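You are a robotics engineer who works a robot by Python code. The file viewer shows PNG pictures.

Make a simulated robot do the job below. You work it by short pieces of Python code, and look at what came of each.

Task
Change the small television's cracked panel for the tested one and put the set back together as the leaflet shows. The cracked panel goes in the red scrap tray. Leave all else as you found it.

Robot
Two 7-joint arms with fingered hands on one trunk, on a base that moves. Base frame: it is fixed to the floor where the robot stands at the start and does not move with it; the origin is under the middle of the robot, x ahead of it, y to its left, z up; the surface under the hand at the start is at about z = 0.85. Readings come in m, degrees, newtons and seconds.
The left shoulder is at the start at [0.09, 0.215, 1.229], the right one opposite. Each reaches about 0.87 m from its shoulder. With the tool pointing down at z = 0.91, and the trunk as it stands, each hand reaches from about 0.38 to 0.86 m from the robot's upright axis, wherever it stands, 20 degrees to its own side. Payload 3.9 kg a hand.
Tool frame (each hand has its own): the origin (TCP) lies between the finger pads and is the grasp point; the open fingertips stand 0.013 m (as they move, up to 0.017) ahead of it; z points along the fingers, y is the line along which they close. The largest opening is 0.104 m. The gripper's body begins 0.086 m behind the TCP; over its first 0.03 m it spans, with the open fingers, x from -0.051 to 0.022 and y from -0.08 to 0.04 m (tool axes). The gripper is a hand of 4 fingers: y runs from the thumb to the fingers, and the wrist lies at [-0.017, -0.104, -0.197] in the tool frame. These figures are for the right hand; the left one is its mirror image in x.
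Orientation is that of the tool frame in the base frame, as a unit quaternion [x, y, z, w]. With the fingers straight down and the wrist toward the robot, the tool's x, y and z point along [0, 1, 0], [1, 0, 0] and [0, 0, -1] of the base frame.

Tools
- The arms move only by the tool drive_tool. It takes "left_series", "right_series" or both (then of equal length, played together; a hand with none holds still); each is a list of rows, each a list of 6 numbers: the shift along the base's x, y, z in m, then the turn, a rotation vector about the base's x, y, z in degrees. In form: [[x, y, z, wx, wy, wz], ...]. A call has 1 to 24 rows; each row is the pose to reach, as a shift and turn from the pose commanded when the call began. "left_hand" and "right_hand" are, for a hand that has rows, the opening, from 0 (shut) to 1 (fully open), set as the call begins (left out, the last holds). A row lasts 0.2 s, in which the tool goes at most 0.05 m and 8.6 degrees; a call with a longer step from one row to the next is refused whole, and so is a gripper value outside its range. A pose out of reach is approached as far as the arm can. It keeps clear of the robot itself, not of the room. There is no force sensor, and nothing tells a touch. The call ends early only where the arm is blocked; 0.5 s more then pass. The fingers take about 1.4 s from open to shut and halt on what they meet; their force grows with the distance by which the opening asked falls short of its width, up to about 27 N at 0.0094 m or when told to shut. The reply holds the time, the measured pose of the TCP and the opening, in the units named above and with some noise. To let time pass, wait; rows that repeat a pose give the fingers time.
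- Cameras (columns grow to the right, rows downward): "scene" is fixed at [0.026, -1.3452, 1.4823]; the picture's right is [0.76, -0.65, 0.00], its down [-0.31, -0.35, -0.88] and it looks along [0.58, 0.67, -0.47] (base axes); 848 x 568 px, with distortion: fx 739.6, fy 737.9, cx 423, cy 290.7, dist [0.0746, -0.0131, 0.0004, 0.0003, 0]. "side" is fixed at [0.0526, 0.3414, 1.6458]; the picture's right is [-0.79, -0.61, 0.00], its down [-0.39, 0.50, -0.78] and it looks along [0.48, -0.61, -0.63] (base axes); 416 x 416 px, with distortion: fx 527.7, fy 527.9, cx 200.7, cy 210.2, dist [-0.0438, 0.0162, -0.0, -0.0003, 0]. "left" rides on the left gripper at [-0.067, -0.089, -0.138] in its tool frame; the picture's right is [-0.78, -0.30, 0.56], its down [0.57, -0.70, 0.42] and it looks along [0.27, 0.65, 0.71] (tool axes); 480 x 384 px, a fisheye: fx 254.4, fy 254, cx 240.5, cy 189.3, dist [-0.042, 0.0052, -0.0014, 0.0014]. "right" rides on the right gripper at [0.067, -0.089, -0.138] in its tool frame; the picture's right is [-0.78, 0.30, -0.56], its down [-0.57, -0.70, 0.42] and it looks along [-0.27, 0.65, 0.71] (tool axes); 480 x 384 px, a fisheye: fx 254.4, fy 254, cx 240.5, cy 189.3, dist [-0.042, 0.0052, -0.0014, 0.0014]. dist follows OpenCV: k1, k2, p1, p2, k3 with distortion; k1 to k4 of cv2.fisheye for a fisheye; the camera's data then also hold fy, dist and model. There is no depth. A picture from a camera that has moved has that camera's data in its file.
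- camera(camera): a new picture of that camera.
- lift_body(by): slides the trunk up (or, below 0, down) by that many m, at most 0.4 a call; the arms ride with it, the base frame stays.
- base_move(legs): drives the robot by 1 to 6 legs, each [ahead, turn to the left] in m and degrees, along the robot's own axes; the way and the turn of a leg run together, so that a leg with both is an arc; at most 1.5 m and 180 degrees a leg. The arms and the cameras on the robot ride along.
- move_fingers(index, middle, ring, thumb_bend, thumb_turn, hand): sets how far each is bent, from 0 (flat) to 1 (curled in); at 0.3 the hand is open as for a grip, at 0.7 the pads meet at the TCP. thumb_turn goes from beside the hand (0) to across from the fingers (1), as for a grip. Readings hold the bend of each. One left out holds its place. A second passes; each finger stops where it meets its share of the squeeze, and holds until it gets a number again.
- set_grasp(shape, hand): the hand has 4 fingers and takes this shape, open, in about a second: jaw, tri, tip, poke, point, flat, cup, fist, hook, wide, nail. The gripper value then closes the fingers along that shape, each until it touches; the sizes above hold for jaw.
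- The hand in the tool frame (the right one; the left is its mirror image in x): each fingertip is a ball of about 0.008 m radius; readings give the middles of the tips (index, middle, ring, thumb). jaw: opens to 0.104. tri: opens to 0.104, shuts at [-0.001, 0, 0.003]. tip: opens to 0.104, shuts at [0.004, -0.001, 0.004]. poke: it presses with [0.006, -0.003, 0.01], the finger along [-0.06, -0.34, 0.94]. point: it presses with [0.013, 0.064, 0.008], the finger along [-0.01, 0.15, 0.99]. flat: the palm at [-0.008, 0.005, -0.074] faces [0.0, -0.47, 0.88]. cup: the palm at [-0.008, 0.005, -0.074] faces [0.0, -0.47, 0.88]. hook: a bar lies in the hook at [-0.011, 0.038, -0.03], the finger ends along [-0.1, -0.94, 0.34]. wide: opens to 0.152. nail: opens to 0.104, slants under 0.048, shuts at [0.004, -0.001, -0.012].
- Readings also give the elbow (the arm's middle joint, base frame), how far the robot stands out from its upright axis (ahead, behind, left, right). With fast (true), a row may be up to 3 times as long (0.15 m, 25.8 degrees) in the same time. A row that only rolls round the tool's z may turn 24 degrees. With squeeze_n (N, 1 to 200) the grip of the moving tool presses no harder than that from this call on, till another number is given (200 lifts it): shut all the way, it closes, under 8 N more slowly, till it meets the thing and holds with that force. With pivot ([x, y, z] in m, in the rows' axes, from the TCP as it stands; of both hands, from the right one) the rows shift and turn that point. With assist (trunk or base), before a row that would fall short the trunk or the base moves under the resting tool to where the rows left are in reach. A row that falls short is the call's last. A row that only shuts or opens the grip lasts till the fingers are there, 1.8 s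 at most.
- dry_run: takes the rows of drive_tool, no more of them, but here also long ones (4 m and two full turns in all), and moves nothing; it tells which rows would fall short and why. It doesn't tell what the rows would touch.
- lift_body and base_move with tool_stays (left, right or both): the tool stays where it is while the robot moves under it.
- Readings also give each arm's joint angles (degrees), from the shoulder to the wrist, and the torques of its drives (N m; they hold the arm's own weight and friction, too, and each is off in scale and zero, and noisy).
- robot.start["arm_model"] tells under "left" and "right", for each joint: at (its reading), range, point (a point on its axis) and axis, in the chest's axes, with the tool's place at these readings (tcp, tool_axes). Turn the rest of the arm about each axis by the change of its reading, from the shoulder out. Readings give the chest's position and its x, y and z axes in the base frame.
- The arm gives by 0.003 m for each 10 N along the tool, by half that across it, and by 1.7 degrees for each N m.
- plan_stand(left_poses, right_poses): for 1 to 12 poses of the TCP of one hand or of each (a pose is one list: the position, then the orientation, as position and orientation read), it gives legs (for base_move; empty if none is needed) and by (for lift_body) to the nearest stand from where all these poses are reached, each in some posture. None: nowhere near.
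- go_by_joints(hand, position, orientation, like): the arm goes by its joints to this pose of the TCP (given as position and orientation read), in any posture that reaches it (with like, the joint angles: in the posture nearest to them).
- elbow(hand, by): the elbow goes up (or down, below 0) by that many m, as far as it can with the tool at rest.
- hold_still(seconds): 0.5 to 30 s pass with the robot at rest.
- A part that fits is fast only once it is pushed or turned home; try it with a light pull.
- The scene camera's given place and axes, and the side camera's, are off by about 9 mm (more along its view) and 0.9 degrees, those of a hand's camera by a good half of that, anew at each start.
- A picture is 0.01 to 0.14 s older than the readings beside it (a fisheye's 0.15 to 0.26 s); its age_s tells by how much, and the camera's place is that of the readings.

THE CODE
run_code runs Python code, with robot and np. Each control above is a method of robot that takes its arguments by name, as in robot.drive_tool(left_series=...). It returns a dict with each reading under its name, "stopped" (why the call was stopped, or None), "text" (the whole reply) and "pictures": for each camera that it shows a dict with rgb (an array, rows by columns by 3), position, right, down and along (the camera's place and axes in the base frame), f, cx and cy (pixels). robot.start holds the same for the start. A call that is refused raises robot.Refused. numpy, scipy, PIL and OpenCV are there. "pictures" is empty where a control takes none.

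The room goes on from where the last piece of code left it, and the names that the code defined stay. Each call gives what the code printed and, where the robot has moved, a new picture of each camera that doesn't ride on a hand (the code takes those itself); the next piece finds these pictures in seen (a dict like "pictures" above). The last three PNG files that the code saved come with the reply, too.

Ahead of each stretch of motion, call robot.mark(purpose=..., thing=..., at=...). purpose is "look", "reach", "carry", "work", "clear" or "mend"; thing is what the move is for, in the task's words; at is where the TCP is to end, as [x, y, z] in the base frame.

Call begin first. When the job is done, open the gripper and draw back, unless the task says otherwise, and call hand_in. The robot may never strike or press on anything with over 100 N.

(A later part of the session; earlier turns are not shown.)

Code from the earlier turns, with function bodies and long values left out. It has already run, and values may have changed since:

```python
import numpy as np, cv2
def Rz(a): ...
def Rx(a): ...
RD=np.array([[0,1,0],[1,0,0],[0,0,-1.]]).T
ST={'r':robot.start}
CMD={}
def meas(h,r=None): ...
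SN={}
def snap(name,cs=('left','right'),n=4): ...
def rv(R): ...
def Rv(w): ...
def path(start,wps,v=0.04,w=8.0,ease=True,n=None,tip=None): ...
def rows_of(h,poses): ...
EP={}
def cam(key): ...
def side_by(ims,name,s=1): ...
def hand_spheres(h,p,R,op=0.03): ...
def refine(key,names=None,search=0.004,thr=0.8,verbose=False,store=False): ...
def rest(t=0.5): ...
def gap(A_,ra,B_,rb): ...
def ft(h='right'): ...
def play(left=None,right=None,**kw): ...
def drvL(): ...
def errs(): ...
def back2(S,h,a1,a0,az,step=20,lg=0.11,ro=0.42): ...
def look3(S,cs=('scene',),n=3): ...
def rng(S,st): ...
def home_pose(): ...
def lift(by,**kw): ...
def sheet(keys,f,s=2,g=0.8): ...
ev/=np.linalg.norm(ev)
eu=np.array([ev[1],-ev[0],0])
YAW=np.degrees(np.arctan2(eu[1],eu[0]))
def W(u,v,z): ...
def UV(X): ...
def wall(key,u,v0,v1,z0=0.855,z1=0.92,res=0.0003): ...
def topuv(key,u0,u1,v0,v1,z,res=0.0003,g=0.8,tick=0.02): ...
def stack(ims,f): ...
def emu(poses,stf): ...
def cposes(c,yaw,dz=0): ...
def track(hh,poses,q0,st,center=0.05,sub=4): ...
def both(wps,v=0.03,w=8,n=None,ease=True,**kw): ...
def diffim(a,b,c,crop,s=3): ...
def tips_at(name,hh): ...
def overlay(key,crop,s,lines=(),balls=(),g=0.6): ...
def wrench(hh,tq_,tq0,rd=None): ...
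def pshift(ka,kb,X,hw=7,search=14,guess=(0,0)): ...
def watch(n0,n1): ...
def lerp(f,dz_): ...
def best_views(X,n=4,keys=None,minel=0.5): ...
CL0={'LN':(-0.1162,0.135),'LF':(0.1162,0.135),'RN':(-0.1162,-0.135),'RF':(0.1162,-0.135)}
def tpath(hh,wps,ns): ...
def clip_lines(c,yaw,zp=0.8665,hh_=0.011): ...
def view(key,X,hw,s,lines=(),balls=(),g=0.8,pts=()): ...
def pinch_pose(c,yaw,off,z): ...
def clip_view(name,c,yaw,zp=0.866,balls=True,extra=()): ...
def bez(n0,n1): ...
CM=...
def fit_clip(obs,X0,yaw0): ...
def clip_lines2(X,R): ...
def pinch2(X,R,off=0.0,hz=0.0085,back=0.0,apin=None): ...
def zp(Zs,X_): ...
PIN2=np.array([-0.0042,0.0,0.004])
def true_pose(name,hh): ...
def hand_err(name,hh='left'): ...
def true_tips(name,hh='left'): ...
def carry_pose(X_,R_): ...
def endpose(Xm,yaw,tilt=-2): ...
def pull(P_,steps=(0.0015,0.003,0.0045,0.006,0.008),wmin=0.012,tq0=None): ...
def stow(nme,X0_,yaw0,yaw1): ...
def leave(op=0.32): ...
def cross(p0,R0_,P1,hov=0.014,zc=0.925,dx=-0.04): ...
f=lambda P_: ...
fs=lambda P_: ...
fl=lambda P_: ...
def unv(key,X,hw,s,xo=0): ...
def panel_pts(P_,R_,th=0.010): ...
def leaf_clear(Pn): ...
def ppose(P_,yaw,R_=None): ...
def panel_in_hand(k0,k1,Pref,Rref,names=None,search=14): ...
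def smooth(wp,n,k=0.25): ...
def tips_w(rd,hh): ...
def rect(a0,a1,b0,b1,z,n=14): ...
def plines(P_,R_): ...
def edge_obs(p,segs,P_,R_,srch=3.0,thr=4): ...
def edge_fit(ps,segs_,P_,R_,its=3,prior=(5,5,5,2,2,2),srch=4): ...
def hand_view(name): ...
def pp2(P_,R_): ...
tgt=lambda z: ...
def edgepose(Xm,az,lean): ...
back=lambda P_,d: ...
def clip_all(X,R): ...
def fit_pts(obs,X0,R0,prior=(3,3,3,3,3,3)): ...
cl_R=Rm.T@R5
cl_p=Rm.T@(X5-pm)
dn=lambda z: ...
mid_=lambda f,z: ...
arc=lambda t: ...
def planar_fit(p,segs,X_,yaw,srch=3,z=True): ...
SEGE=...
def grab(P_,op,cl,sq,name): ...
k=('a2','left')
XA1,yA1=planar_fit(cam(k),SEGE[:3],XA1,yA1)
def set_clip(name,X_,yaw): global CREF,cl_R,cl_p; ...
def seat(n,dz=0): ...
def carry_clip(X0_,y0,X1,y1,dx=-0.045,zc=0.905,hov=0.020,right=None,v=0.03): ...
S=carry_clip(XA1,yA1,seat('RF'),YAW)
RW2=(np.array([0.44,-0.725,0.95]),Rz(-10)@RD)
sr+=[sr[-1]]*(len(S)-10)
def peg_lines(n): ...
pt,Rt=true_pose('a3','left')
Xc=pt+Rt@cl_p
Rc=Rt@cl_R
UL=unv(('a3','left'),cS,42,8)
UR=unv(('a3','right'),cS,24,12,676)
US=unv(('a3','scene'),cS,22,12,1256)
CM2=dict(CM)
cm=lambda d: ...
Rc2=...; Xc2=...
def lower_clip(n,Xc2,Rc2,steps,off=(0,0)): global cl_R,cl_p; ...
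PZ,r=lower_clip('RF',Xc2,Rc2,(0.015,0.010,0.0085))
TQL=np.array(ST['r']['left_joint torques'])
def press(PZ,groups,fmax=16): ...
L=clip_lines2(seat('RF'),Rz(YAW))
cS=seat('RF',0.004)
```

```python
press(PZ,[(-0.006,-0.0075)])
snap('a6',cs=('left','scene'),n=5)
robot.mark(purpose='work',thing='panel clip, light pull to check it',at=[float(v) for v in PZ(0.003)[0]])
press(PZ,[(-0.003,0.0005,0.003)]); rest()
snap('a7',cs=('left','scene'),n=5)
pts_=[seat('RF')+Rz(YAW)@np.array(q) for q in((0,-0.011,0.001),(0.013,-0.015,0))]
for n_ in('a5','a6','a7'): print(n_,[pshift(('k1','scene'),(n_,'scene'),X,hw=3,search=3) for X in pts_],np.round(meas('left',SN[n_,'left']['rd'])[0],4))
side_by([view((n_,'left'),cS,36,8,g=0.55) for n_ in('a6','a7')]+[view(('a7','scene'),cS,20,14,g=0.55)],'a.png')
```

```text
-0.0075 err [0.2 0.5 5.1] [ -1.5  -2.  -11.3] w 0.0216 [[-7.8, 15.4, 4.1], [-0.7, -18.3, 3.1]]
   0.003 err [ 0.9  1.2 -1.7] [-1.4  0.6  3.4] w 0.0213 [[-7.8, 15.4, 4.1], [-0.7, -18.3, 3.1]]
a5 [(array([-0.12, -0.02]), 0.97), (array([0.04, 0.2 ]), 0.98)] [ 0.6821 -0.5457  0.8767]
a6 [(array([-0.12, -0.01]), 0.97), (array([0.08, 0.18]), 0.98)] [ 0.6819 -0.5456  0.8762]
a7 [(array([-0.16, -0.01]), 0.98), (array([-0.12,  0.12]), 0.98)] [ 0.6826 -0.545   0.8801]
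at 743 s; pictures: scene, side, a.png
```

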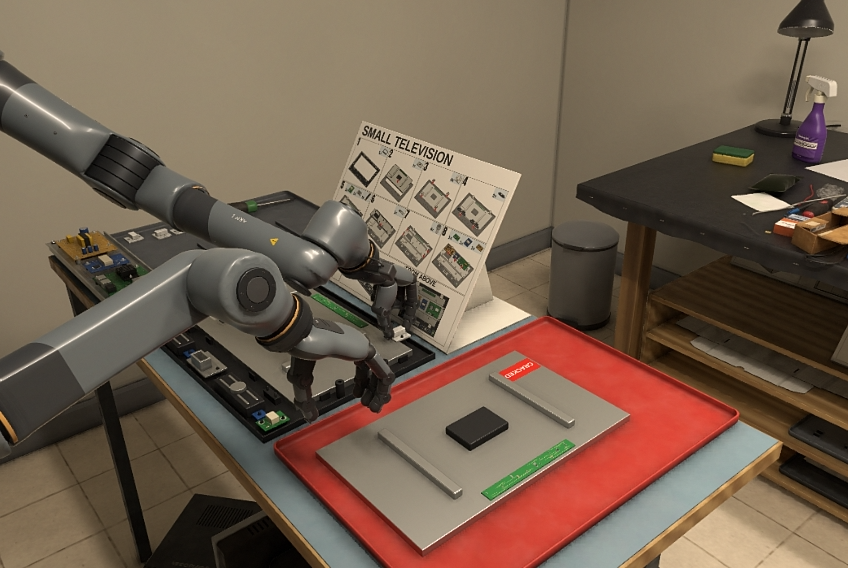

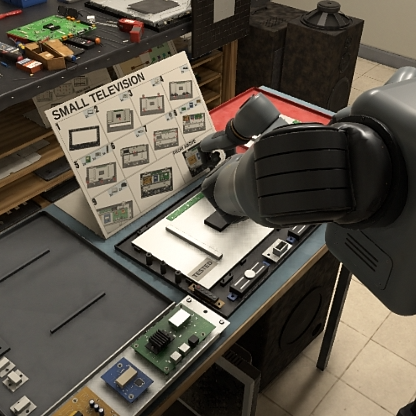

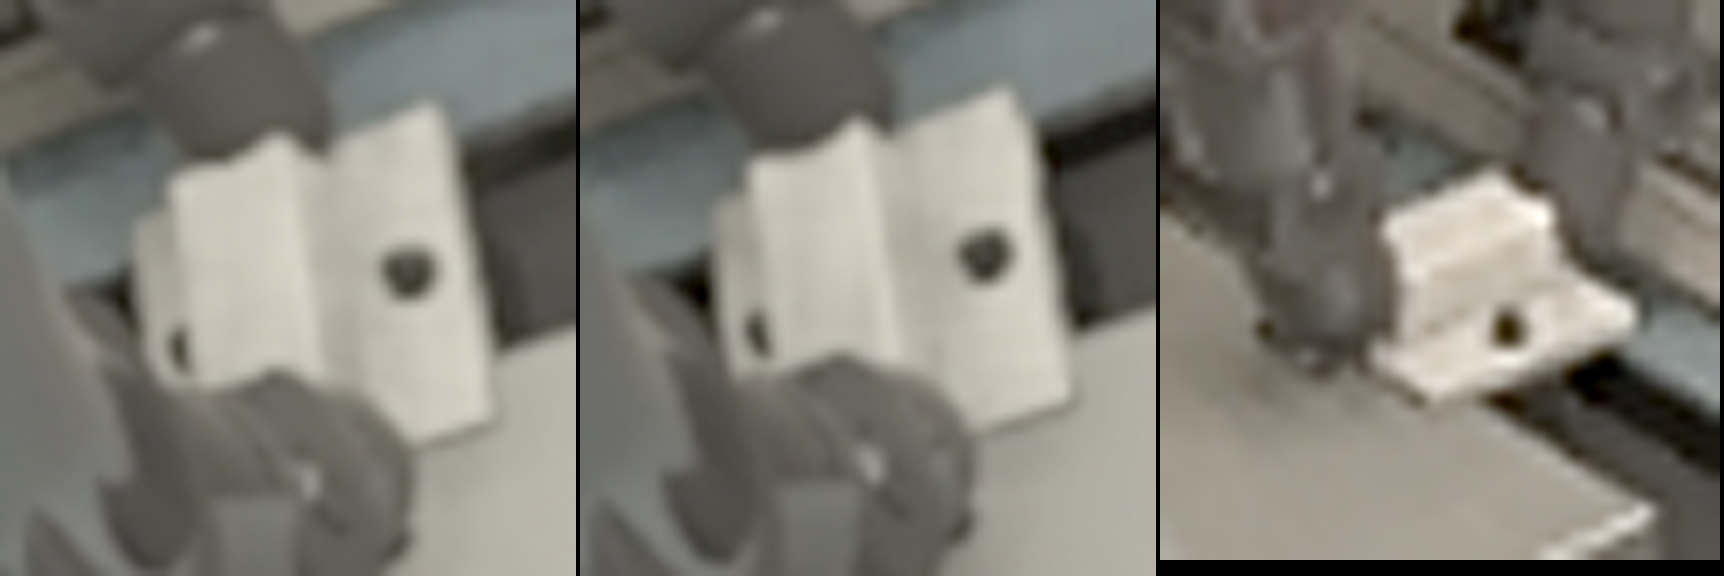

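```python
def depart(P1,op,zc=0.915,dx=-0.04,thing='panel clip',hov=0.012,drop=-0.003):
    p0,R0_=CMD['left']
    robot.mark(purpose='clear',thing='panel clip',at=[float(v) for v in p0+[0,0,0.03]])
    play(left=[(p0+[0,0,drop],R0_)],lh=0.30,quiet=True)
    robot.mark(purpose='reach',thing=thing,at=[float(v) for v in P1[0]])
    p0=CMD['left'][0]; d_=rv(P1[1]@R0_.T); xy=lambda f:p0[:2]*(1-f)+P1[0][:2]*f+np.array([dx,0])*np.sin(np.pi*f)
    wp=[((*xy(f),z),g*np.linalg.norm(d_)) for f,z,g in((0,p0[2],0),(0,p0[2]+0.018,0),(0.08,zc,0.05),(0.3,zc+0.004,0.33),(0.6,zc+0.004,0.68),(0.92,zc-0.005,0.97),(1,P1[0][2]+hov+0.008,1),(1,P1[0][2]+hov,1))]
    d=np.linalg.norm(P1[0][:2]-p0[:2])+0.09; n=int(min(24,max(10,np.ceil(d/0.036*1.2),np.ceil(np.linalg.norm(d_)/6))))
    S=[(np.array(p_),Rv(d_/max(np.linalg.norm(d_),1e-9)*a_)@R0_) for p_,a_ in smooth(wp,n,0.2)]
    rr=robot.dry_run(left_series=rows_of('left',S+[P1] if len(S)<24 else S[1:]+[P1])); print(n,rr['text'][:22],'leaflet',round(min(leaf_clear(hand_spheres('left',*w)[0][i:i+1])-hand_spheres('left',*w)[1][i] for w in S for i in range(17)),3))
    if not rr['text'].startswith('every'): print(rr['text']); return False
    play(left=S,lh=op,quiet=True); rest(); errs(); ft('left'); return True
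XC=np.array([0.640,0.1325,0.8565]); yC=-90
ok=depart(endpose(XC+[0,0,0.0072],yC),0.32,hov=0.014)
snap('b1',cs=('left','scene'),n=4); k=('b1','left'); refine(k,verbose=True); print(hand_err('b1'))
XC,yC=planar_fit(cam(k),SEGE,XC,yC); print(np.round((true_tips('b1')[[0,3]]-XC)@Rz(yC)*1e3,1))
print([pshift(('k1','scene'),('b1','scene'),X,hw=5,search=3) for X in pts_])
side_by([view(k,XC+[0,0,0.004],44,9,g=0.55,lines=clip_lines(XC,yC,0.8565)),view(('b1','scene'),cS,20,14,g=0.55)],'a.png')
```

```text
24 every row is in reach
 leaflet 0.008
left err [ 0.4  0.7 -2.4] rot [-0.4 -0.1  0.1] w 0.0341  right err [-1.   1.4 -0.6] rot [0. 0. 0.] w 0.0517  
[[-8.5, 22.7, 4.3], [11.1, -4.0, -46.2], [30.0, -7.4, -54.0], [0.1, -24.6, 4.1]] [0.58, 0.93, 0.95, 0.56, 1.0] 0.0341
('b1', 'left') 11 [-0.7 -0.7 -0.7] [ 0.14  0.01 -0.01] med 0.08
[-0.00030862  0.00024717 -0.0032667 ]
24 clip [0.6406 0.1313 0.8565] yaw -88.0 med 0.1
[[ 21.6  -1.5  18.5]
 [-26.4  -0.6  16.8]]
[(array([-0.19,  0.02]), 0.99), (array([-0.11,  0.03]), 1.0)]
at 750 s; pictures: scene, side, a.png
```

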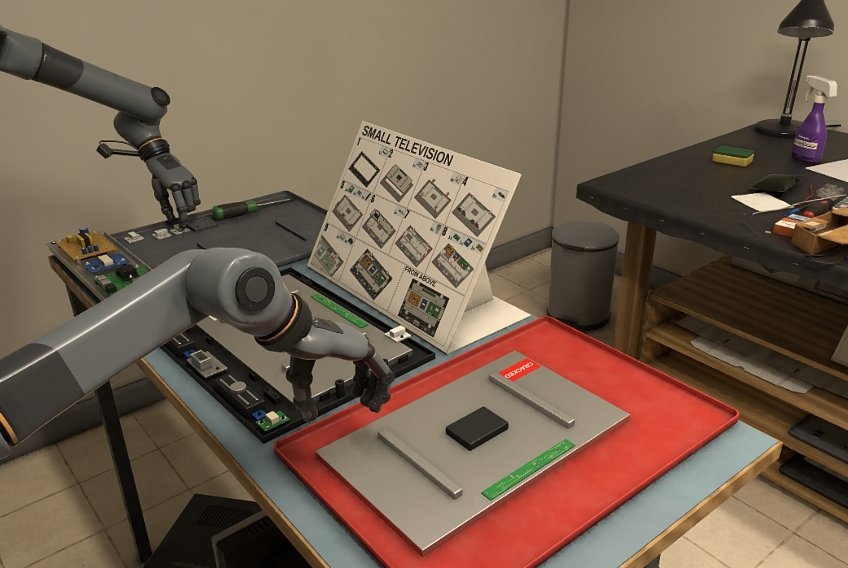

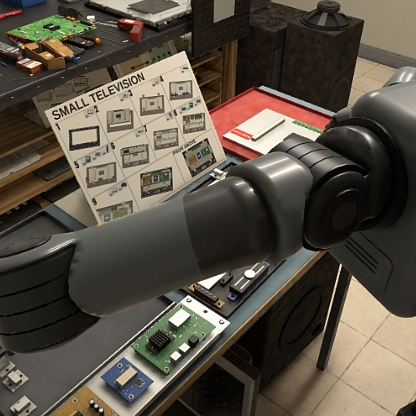

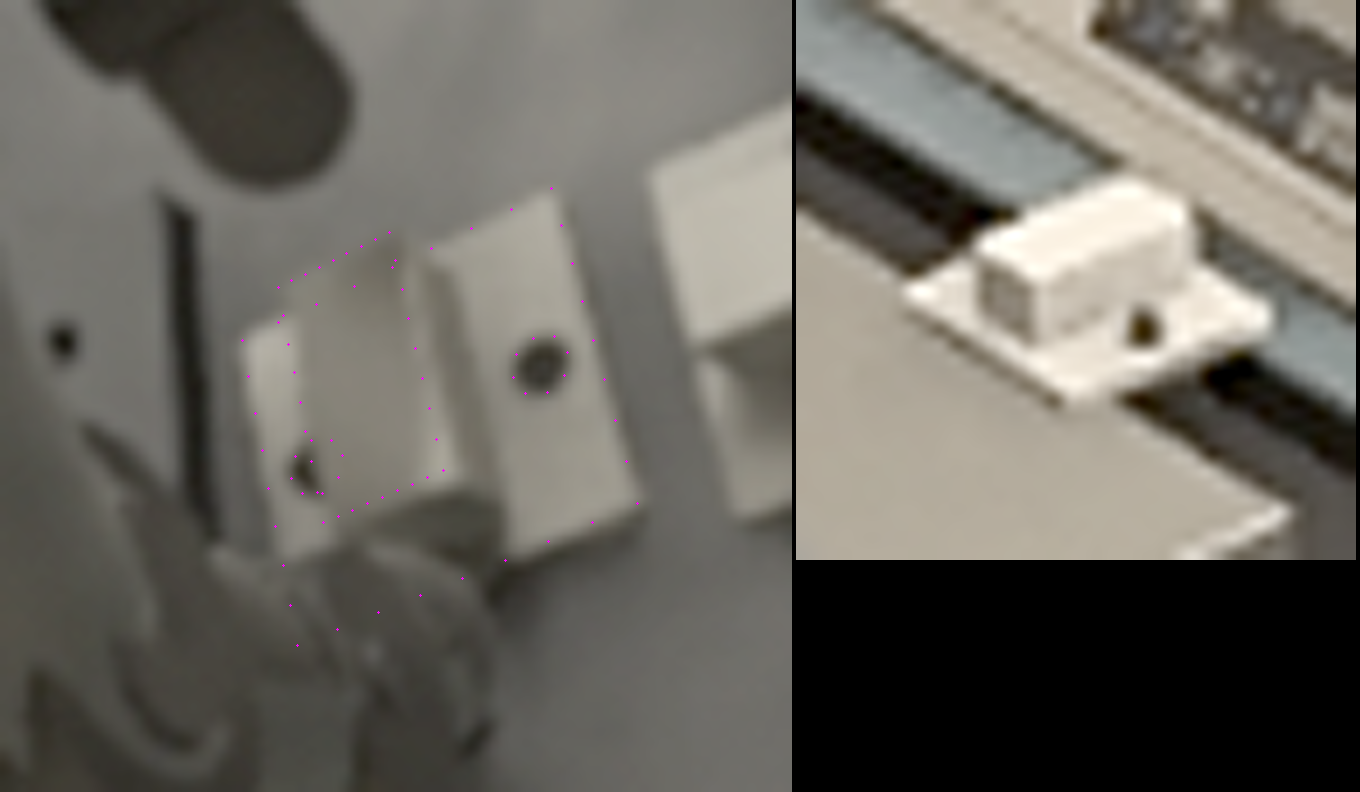

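```python
def aim(name,X_,yaw,goal,dyaw_target=0,along=0):
    T_=true_tips(name)[[0,3]]; mid=T_.mean(0); d=T_[0]-T_[1]; az=np.degrees(np.arctan2(d[1],d[0]))
    pc,Rc_=CMD['left']; mT=np.array(SN[name,'left']['rd']['left_fingertips'])[[0,3]].mean(0)
    dy=(yaw+along+dyaw_target-az+180)%360-180; Rn=Rz(dy)@Rc_; sh=np.array(X_)+Rz(yaw)@np.array(goal)-mid
    print('   tips',np.round((T_-X_)@Rz(yaw)*1e3,1).tolist(),'shift',np.round(sh*1e3,1),'turn',round(dy,1))
    return (pc+Rc_@mT+sh-Rn@mT,Rn),sh
def grab2(n0,n1,X_,yaw,segs,goal,cl,sq,dy=0,along=0):
    P_,sh=aim(n0,X_,yaw,goal,dy,along)
    play(left=[(P_[0]+[0,0,0.006],P_[1]),(P_[0]+[0,0,0.0015],P_[1]),P_],quiet=True); rest()
    snap(n1+'o',cs=('left',),n=4); EP[n1+'o','left']=EP[n0,'left'].copy(); refine((n1+'o','left'),verbose=True); X_,yaw=planar_fit(cam((n1+'o','left')),segs,X_,yaw)
    P2,sh=aim(n1+'o',X_,yaw,goal,dy,along); lat=abs((Rz(yaw+along).T@sh)[1])
    if lat>0.0011 or abs(sh[2])>0.0011: P_=P2; play(left=[P_],quiet=True)
    play(left=[P_],lh=cl,squeeze_n=sq,quiet=True); rest(); errs(); ft('left')
    snap(n1,cs=('left','scene'),n=4); EP[n1,'left']=EP[n1+'o','left'].copy(); refine((n1,'left'),verbose=True); X_,yaw=planar_fit(cam((n1,'left')),segs,X_,yaw)
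    print(np.round((true_tips(n1)[[0,3]]-X_)@Rz(yaw)*1e3,1).tolist()); set_clip(n1,X_,yaw); return X_,yaw
XC1,yC1=grab2('b1','b2',XC,yC,SEGE[:3],(0,0.0003,0.0072),0.08,9,dy=-1)
side_by([view((n_,'left'),XC+[0,0,0.004],40,9,g=0.55,lines=clip_lines(XC1,yC1,0.8565)) for n_ in('b2o','b2')],'a.png')
```

```text
tips [[21.6, -1.5, 18.5], [-26.4, -0.6, 16.8]] shift [  1.4  -2.3 -10.5] turn 0.1
('b2o', 'left') 12 [-0.5 -0.2 -0.4] [ 0.13 -0.01 -0.06] med 0.09
18 clip [0.6406 0.131  0.8565] yaw -88.5 med 0.05
   tips [[24.9, 0.2, 9.6], [-23.1, 0.8, 7.9]] shift [-0.2  0.9 -1.5] turn -0.2
left err [ 0.3  1.  -0.3] rot [-0.4 -0.1  0.2] w 0.0188  right err [-1.   1.5 -0.6] rot [0. 0. 0.] w 0.0517  
[[-8.3, 15.6, 4.3], [11.1, -4.4, -53.9], [30.2, -6.3, -63.8], [1.0, -18.8, 3.0]] [0.63, 0.99, 1.0, 0.63, 1.0] 0.0188
('b2', 'left') 5 [-0.1  0.1 -0.7] [ 0.12  0.01 -0.03] med 0.07
17 clip [0.6413 0.1324 0.8565] yaw -92.9 med 0.03
[[16.1, -0.1, 8.3], [-19.6, 0.6, 8.2]]
at 754 s; pictures: scene, side, a.png
```

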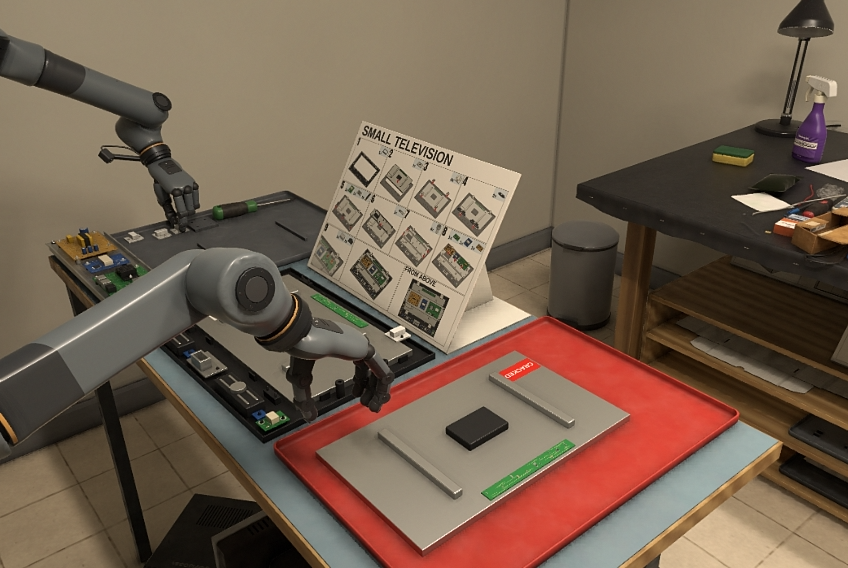

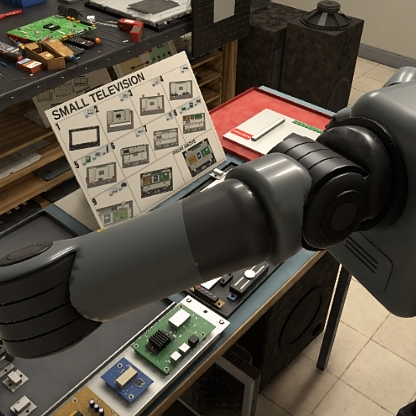

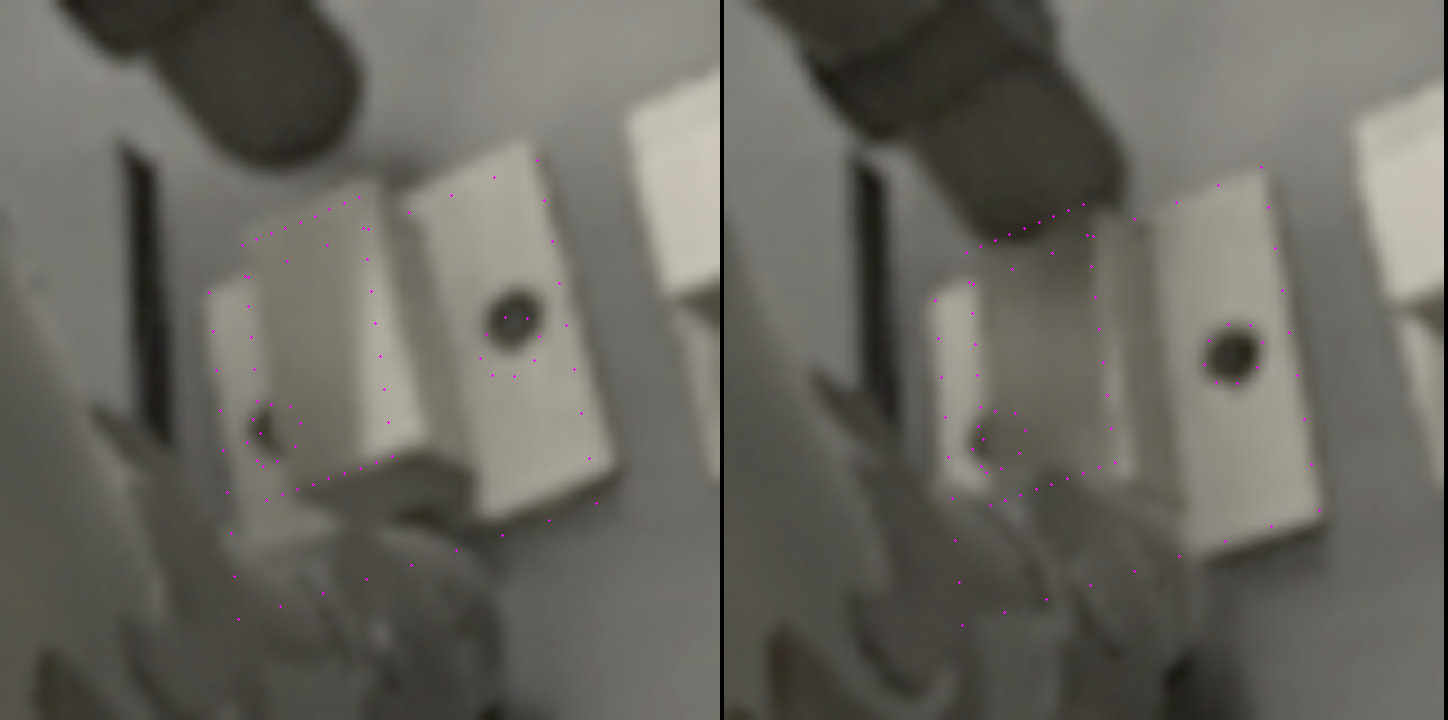

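```python
S=carry_clip(XC1,yC1,seat('LF'),YAW,dx=-0.03,hov=0.018)
robot.mark(purpose='carry',thing='panel clip, to the far left seat',at=[float(v) for v in carry_pose(seat('LF'),Rz(YAW))[0]])
r=play(left=S,quiet=True); rest(); errs(); ft('left')
snap('b3',cs=('left','right','scene','side'),n=5)
for h_ in('left','right'): refine(('b3',h_),verbose=True)
pt,Rt=true_pose('b3','left'); Xc=pt+Rt@cl_p; Rc=Rt@cl_R; print(UV(Xc),rv(Rz(-YAW)@Rc))
L=clip_lines2(Xc,Rc)+peg_lines('LF'); cS=seat('LF',0.011)
side_by([view(('b3','left'),cS,42,8,lines=L,g=0.45),view(('b3','side'),cS,18,16,lines=L,g=0.45),view(('b3','scene'),cS,20,14,lines=L,g=0.45)],'a.png')
```

```text
21 leaflet 0.024 every row is in reach
 step 0.031
left err [-0.   1.5  0.8] rot [ 0.  -0.1 -0.2] w 0.0194  right err [-1.   1.3 -0.7] rot [0. 0. 0.] w 0.0517  
[[-8.3, 15.6, 4.3], [10.6, -2.6, -56.5], [30.4, -4.1, -64.6], [-0.4, -18.3, 2.4]] [0.63, 1.0, 1.0, 0.63, 1.0] 0.0194
('b3', 'left') 4 [-0.7  0.3 -0.4] [ 0.05  0.07 -0.  ] med 0.1
('b3', 'right') few 1
[0.1153 0.1368 0.8843] [ 0.06476515  0.01451457 -0.19055823]
at 760 s; pictures: scene, side, a.png
```

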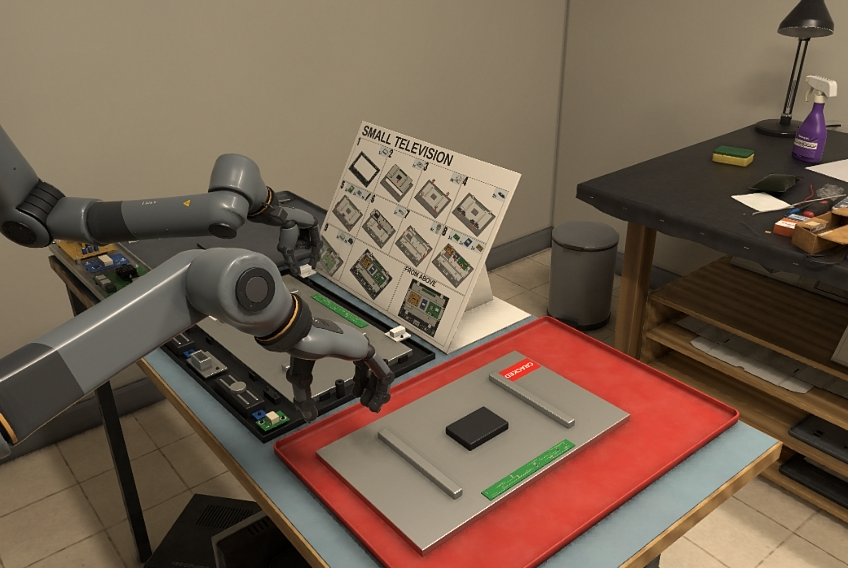

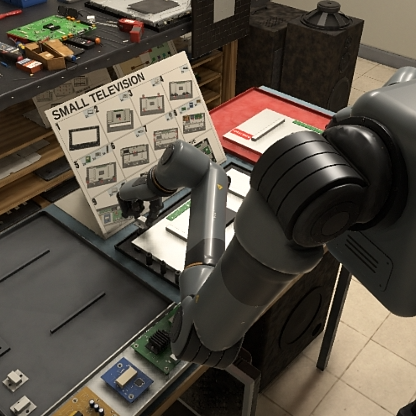

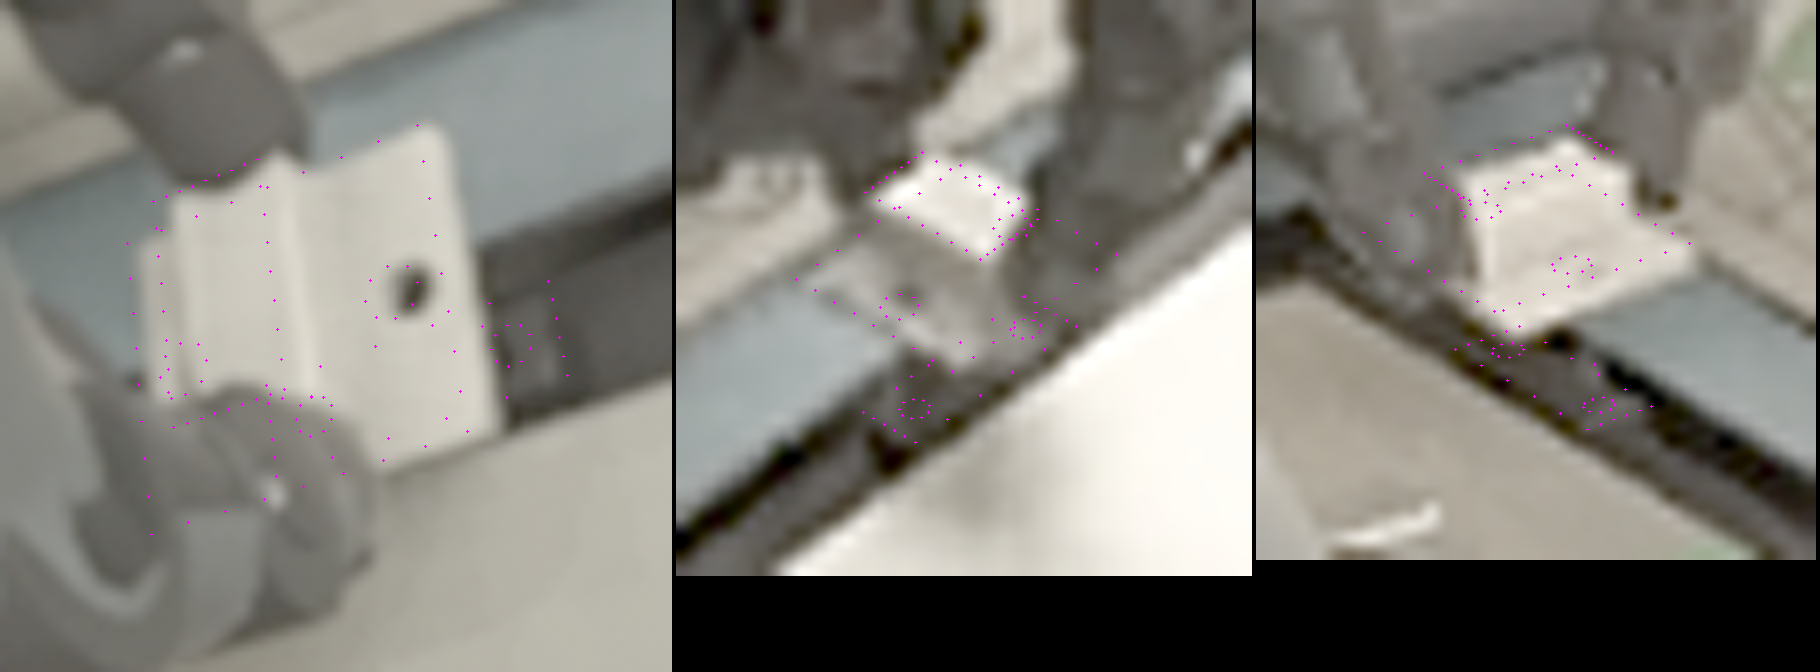

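```python
refine(('k14','left')); X14,y14=planar_fit(cam(('k14','left')),SEGE[:2]+SEGE[3:4],seat('LF'),YAW); print('LF was',UV(X14))
refine(('k18','left')); X18,y18=planar_fit(cam(('k18','left')),SEGE[:2]+SEGE[3:4],seat('RF'),YAW); print('RF was',UV(X18))
UL=unv(('b3','left'),cS,42,8); UD=unv(('b3','side'),cS,18,16,676); US=unv(('b3','scene'),cS,20,14,1256)
Xc2,Rc2=fit_pts([(UL,cm({'p+-':(440,124),'p--':(499,431),'o-':(408,290),'p++':(142,245),'h++':(176,197),'h+-':(280,153)}),1.3),(UD,cm({'h++':(875,203),'h+-':(930,157),'h--':(1028,205),'h-+':(985,260),'p-+':(962,365)}),0.8),(US,cm({'p+-':(1695,255),'p--':(1510,333),'h++':(1570,145),'h+-':(1626,171)}),0.8)],Xc,Rc)
print(UV(Xc2),np.round(rv(Rz(-YAW)@Rc2),1))
o_=0.5*(np.array(UV(X14)[:2])-CL0['LF'])+0.5*np.array([-0.0004,0.0006]); print(o_)
PZ,r=lower_clip('LF',Xc2,Rc2,(0.014,0.010,0.0085),off=o_); rest(); errs(); TQL=np.array(ST['r']['left_joint torques'])
snap('b4',cs=('left','side','scene'),n=5); refine(('b4','left'),verbose=True)
L=clip_lines2(seat('LF',0.0085)+o_[0]*eu+o_[1]*ev,Rz(YAW)); cS=seat('LF',0.008)
side_by([view(('b4','left'),cS,36,9,lines=L,g=0.55),view(('b4','side'),cS,18,16,lines=L,g=0.55),view(('b4','scene'),cS,20,14,lines=L,g=0.55)],'a.png')
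```

```text
19 clip [ 0.6896 -0.2786  0.866 ] yaw -2.3 med 0.1
LF was [0.1164 0.1358 0.866 ]
19 clip [ 0.6826 -0.5491  0.866 ] yaw -1.8 med 0.1
RF was [ 0.117  -0.1348  0.866 ]
shift [-0.1 -1.6 -1.2] rot [ 1.5 -0.6  0.9] rms px 0.54
[0.1152 0.1353 0.8831] [ 1.6 -0.5  0.7]
[-1.e-04  7.e-04]
left err [ 0.2 -0.4  0.4] rot [0.1 0.1 0. ] w 0.0194  right err [-1.1  1.3 -0.7] rot [0. 0. 0.] w 0.0517  
('b4', 'left') 4 [0.1 0.9 0.6] [ 0.12  0.01 -0.  ] med 0.21
at 761 s; pictures: scene, side, a.png
```

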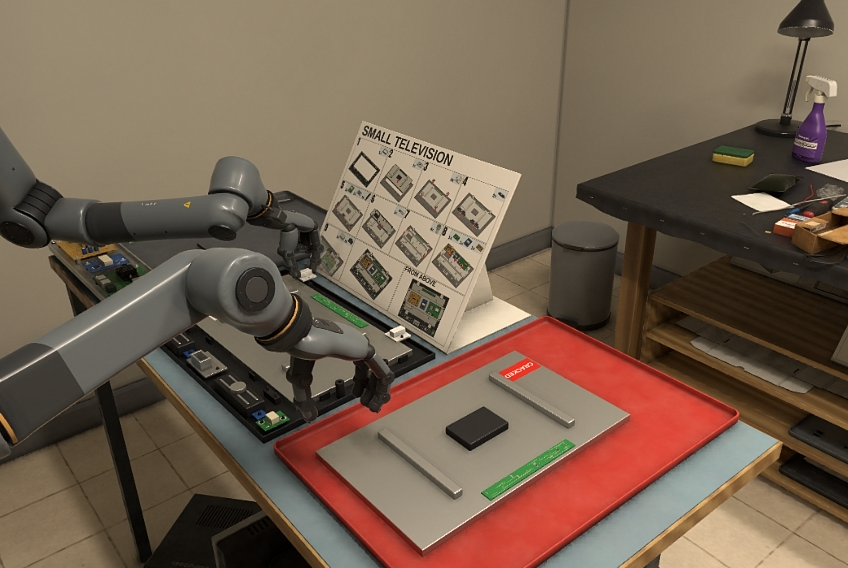

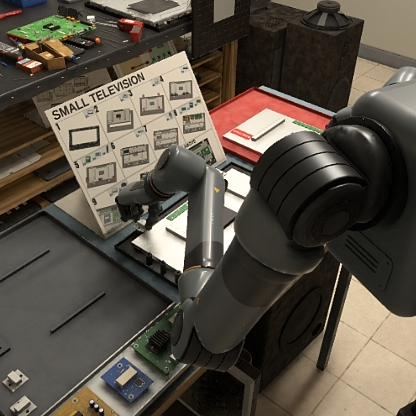

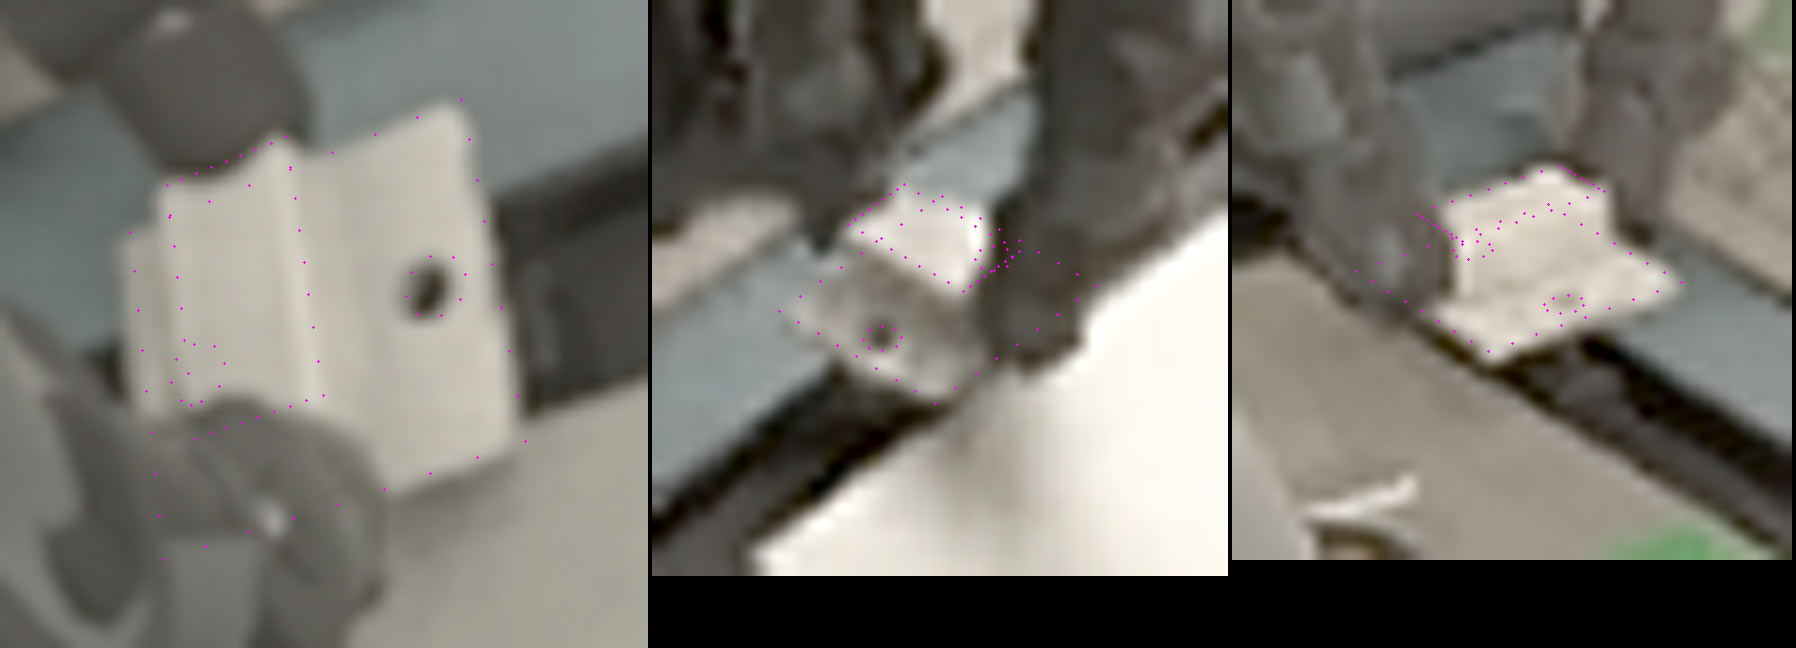

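```python
robot.mark(purpose='work',thing='panel clip, press it home',at=[float(v) for v in PZ(-0.003)[0]])
press(PZ,[(0.0055,0.003),(0.0,-0.003,-0.0055,-0.008)])
snap('b5',cs=('left','side','scene'),n=5); refine(('b5','left'),verbose=True)
L=clip_lines2(seat('LF')+o_[0]*eu+o_[1]*ev,Rz(YAW)); cS=seat('LF',0.004)
pts_=[seat('LF')+Rz(YAW)@np.array(q) for q in((0,-0.011,0.001),(0.013,-0.015,0))]
print([pshift(('k12','scene'),('b5','scene'),X,hw=3,search=3) for X in pts_])
side_by([view(('b5','left'),cS,36,9,lines=L,g=0.55),view(('b5','scene'),cS,20,14,g=0.55),view(('k12','scene'),cS,20,14,g=0.55)],'a.png')
```

```text
0.003 err [-1.1  0.6  0.2] [-2.1  0.9  1.8] w 0.0196 [[-8.3, 15.6, 4.3], [-0.6, -18.0, 2.9]]
   -0.008 err [0.5 0.7 7.2] [-1.7  2.  -8.7] w 0.02 [[-8.3, 15.6, 4.3], [-0.3, -18.2, 2.5]]
('b5', 'left') 4 [ 1.5  0.6 -1.1] [ 0.3   0.1  -0.06] med 0.21
[(array([0.06, 0.06]), 0.99), (array([0.32, 0.14]), 0.97)]
at 763 s; pictures: scene, side, a.png
```

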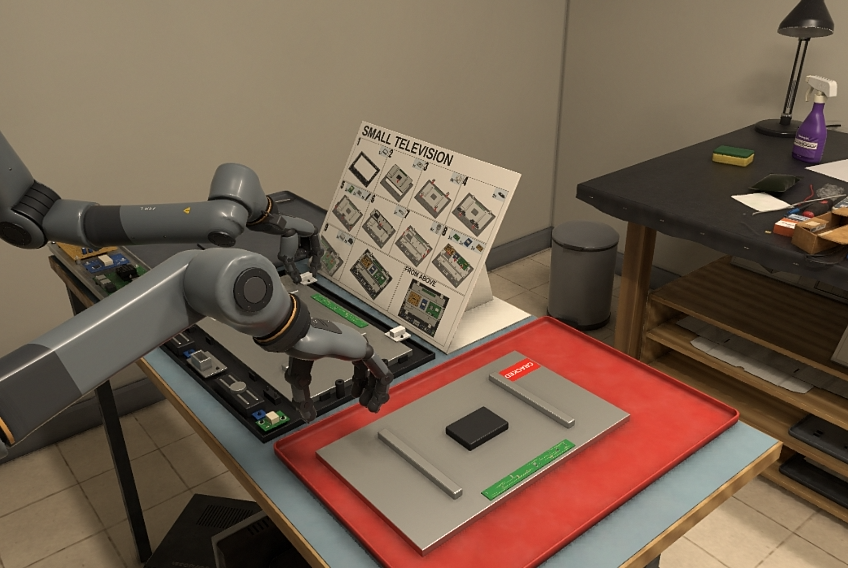

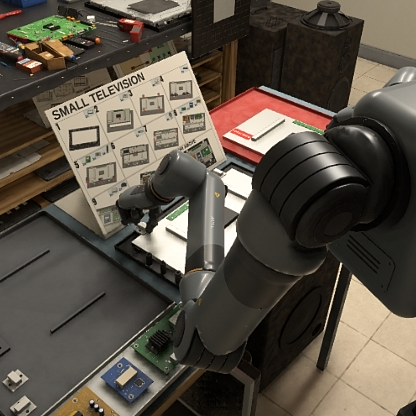

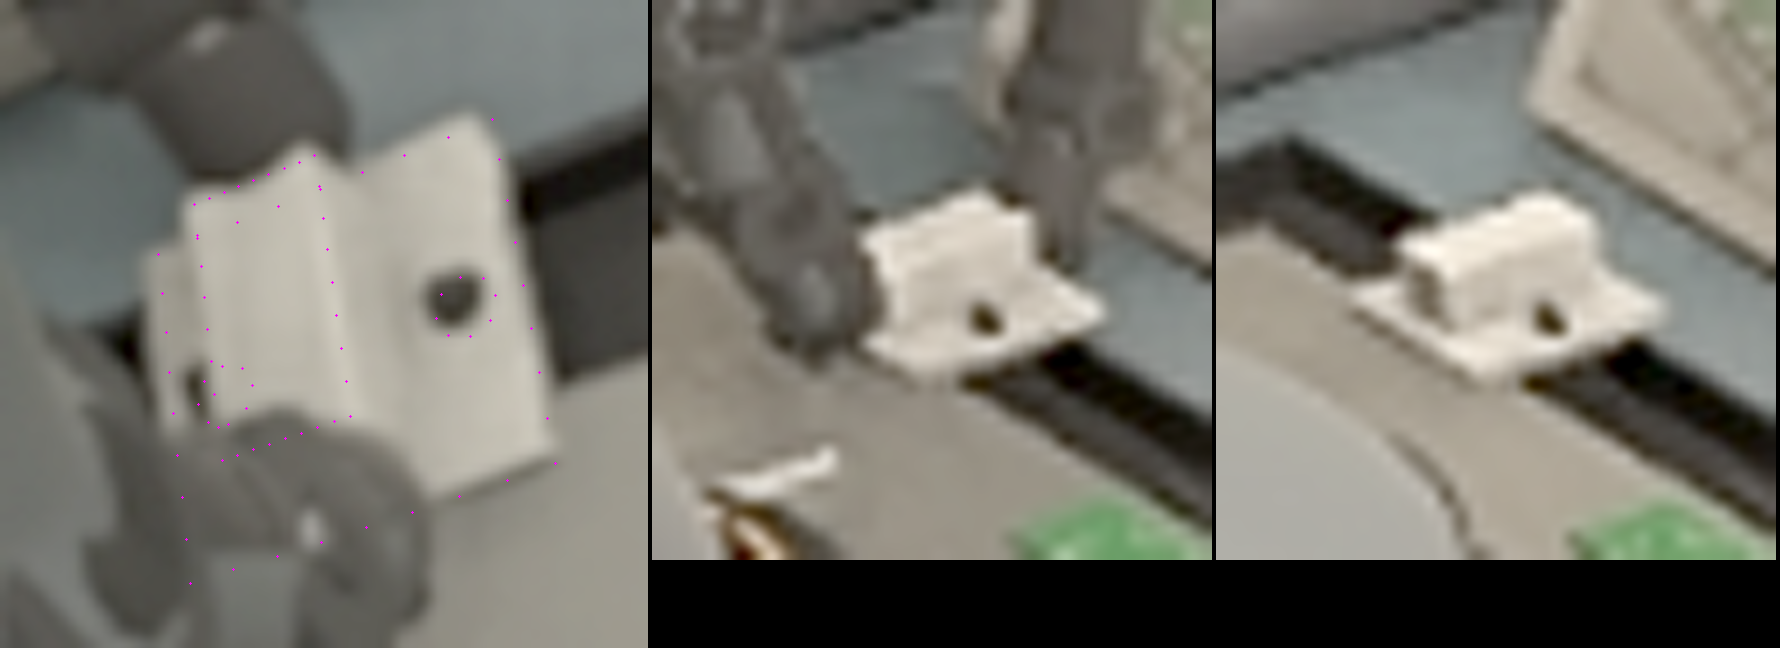

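```python
robot.mark(purpose='work',thing='panel clip, light pull to check it',at=[float(v) for v in PZ(0.003)[0]])
press(PZ,[(-0.003,0.0005,0.0035)]); rest()
snap('b6',cs=('left','scene'),n=5)
sh=[pshift(('b5','scene'),('b6','scene'),X,hw=3,search=3) for X in pts_]; print(sh)
XB=np.array([0.6012,0.1352,0.8565]); yB=-1
SEGA=[((-.015,-.014,-.001),(-.015,.014,-.001),10,0),((-.014,-.016,0),(-.008,-.016,0),3,0),((-.014,.016,-.001),(-.010,.016,-.001),3,0)]
if abs(sh[0][0][1])<0.3:
    ok=depart(pinch_pose(XB,yB,0.005,0.8565+0.0075),0.22,dx=-0.03,hov=0.015)
    snap('d1',cs=('left','scene'),n=4); k=('d1','left'); refine(k,verbose=True); print(hand_err('d1'))
    XB,yB=planar_fit(cam(k),SEGA,XB,yB); print(np.round((true_tips('d1')[[0,3]]-XB)@Rz(yB)*1e3,1))
    side_by([view(k,XB+[0,0,0.004],44,9,g=0.55,lines=clip_lines(XB,yB,0.8565)),view(('d1','scene'),cS,20,14,g=0.55)],'a.png')
```

```text
0.0035 err [ 1.   0.2 -2.2] [-1.5  0.9  4.8] w 0.019 [[-8.3, 15.6, 4.3], [-0.3, -18.2, 2.5]]
[(array([-0.01,  0.  ]), 1.0), (array([0.01, 0.01]), 1.0)]
17 every row is in reach
 leaflet 0.017
left err [-1.4  1.4 -0.9] rot [ 0.  -0.1 -0.2] w 0.0221  right err [-1.2  1.3  0.2] rot [0. 0. 0.] w 0.0517  
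[[-7.9, 18.1, 4.8], [10.8, -2.6, -46.3], [30.2, -6.9, -54.4], [-0.7, -20.2, 2.4]] [0.61, 0.93, 0.95, 0.61, 1.0] 0.0221
('d1', 'left') 2 [-0.5 -0.3 -0.8] [ 0.12  0.05 -0.16] med 0.04
[-0.00221693  0.00109986 -0.0019373 ]
16 clip [0.6023 0.1348 0.8565] yaw -0.0 med 0.02
[[  3.6 -16.9  19.4]
 [ -1.2  21.8  21.9]]
at 770 s; pictures: scene, side, a.png
```

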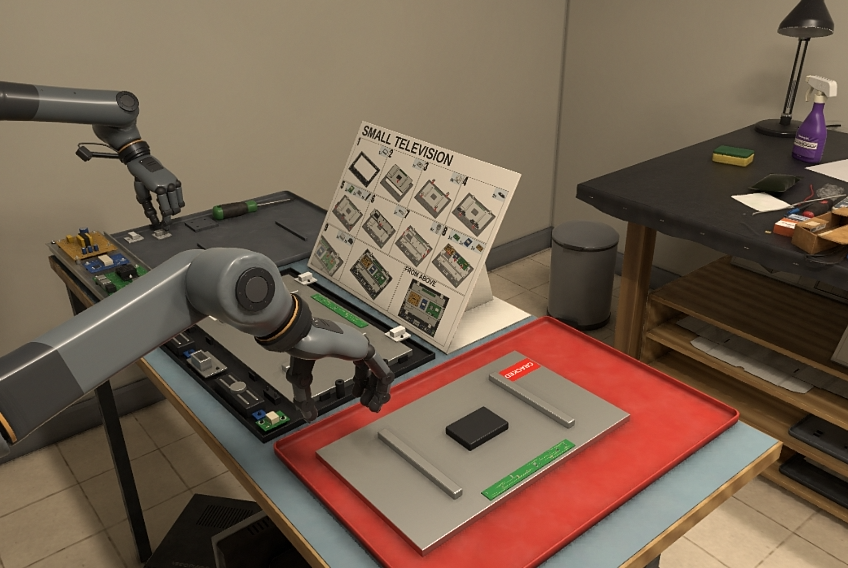

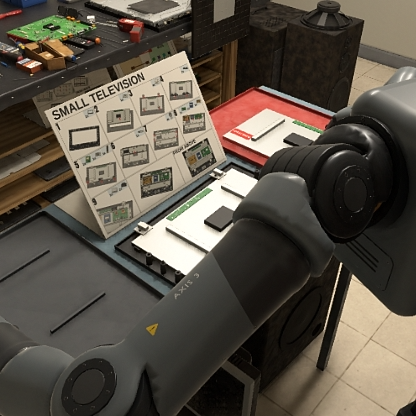

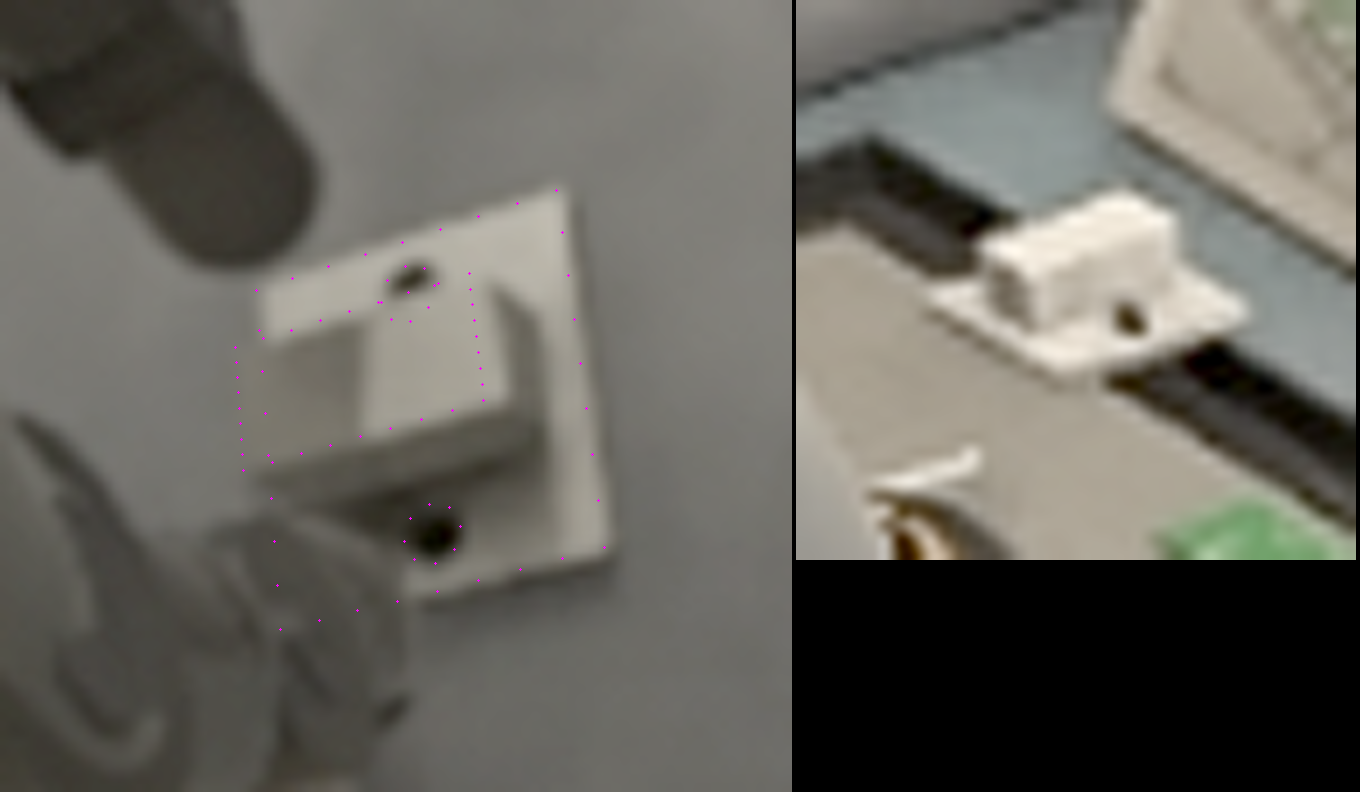

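```python
def grab2(n0,n1,X_,yaw,segs,goal,cl,sq,dy=0,along=0,pre=np.eye(3),tol=(0.0013,0.0011)):
    P_,sh=aim(n0,X_,yaw,goal,dy,along); Rn=pre@P_[1]; P_=(P_[0]+P_[1]@PIN2-Rn@PIN2,Rn)
    play(left=[(P_[0]+[0,0,0.007],P_[1]),(P_[0]+[0,0,0.0015],P_[1]),P_],quiet=True); rest()
    snap(n1+'o',cs=('left',),n=4); EP[n1+'o','left']=EP[n0,'left'].copy(); refine((n1+'o','left'),verbose=True); X_,yaw=planar_fit(cam((n1+'o','left')),segs,X_,yaw)
    P2,sh=aim(n1+'o',X_,yaw,goal,dy,along); lat=abs((Rz(yaw+along).T@sh)[1])
    if lat>tol[0] or abs(sh[2])>tol[1]: P_=P2; play(left=[P_],quiet=True)
    play(left=[P_],lh=cl,squeeze_n=sq,quiet=True); rest(); errs(); ft('left')
    snap(n1,cs=('left','scene'),n=4); EP[n1,'left']=EP[n1+'o','left'].copy(); refine((n1,'left'),verbose=True); X_,yaw=planar_fit(cam((n1,'left')),segs,X_,yaw)
    print(np.round((true_tips(n1)[[0,3]]-X_)@Rz(yaw)*1e3,1).tolist()); set_clip(n1,X_,yaw); return X_,yaw
XB1,yB1=grab2('d1','d2',XB,yB,SEGA,(0.005,0.0,0.0074),0.02,9,dy=3,along=-90,pre=Rx(-2))
side_by([view((n_,'left'),XB+[0,0,0.004],40,9,g=0.55,lines=clip_lines(XB1,yB1,0.8565)) for n_ in('d2o','d2')],'a.png')
```

```text
tips [[3.6, -16.9, 19.4], [-1.2, 21.8, 21.9]] shift [  3.8  -2.5 -13.3] turn -4.1
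('d2o', 'left') 14 [-0.3 -0.2 -0.4] [ 0.15 -0.04 -0.13] med 0.09
16 clip [0.6025 0.1344 0.8565] yaw -0.2 med 0.08
   tips [[7.9, -21.0, 7.2], [5.6, 18.0, 8.2]] shift [-1.7  1.5 -0.3] turn -0.4
left err [ 0.7  1.3 -0.3] rot [-0.4 -0.2  0.1] w 0.0110  right err [-1.3  1.3  0.2] rot [0. 0. 0.] w 0.0517  
[[-7.9, 13.1, 5.0], [10.7, -3.3, -51.8], [30.1, -7.0, -59.1], [-0.1, -15.2, 2.8]] [0.65, 0.96, 0.98, 0.65, 1.0] 0.011
('d2', 'left') 17 [-1.6  1.1 -0.5] [ 0.17 -0.01 -0.06] med 0.13
10 clip [0.6012 0.1344 0.8565] yaw 0.7 med 0.02
[[5.2, -11.3, 7.2], [6.6, 18.0, 8.2]]
at 773 s; pictures: scene, side, a.png
```

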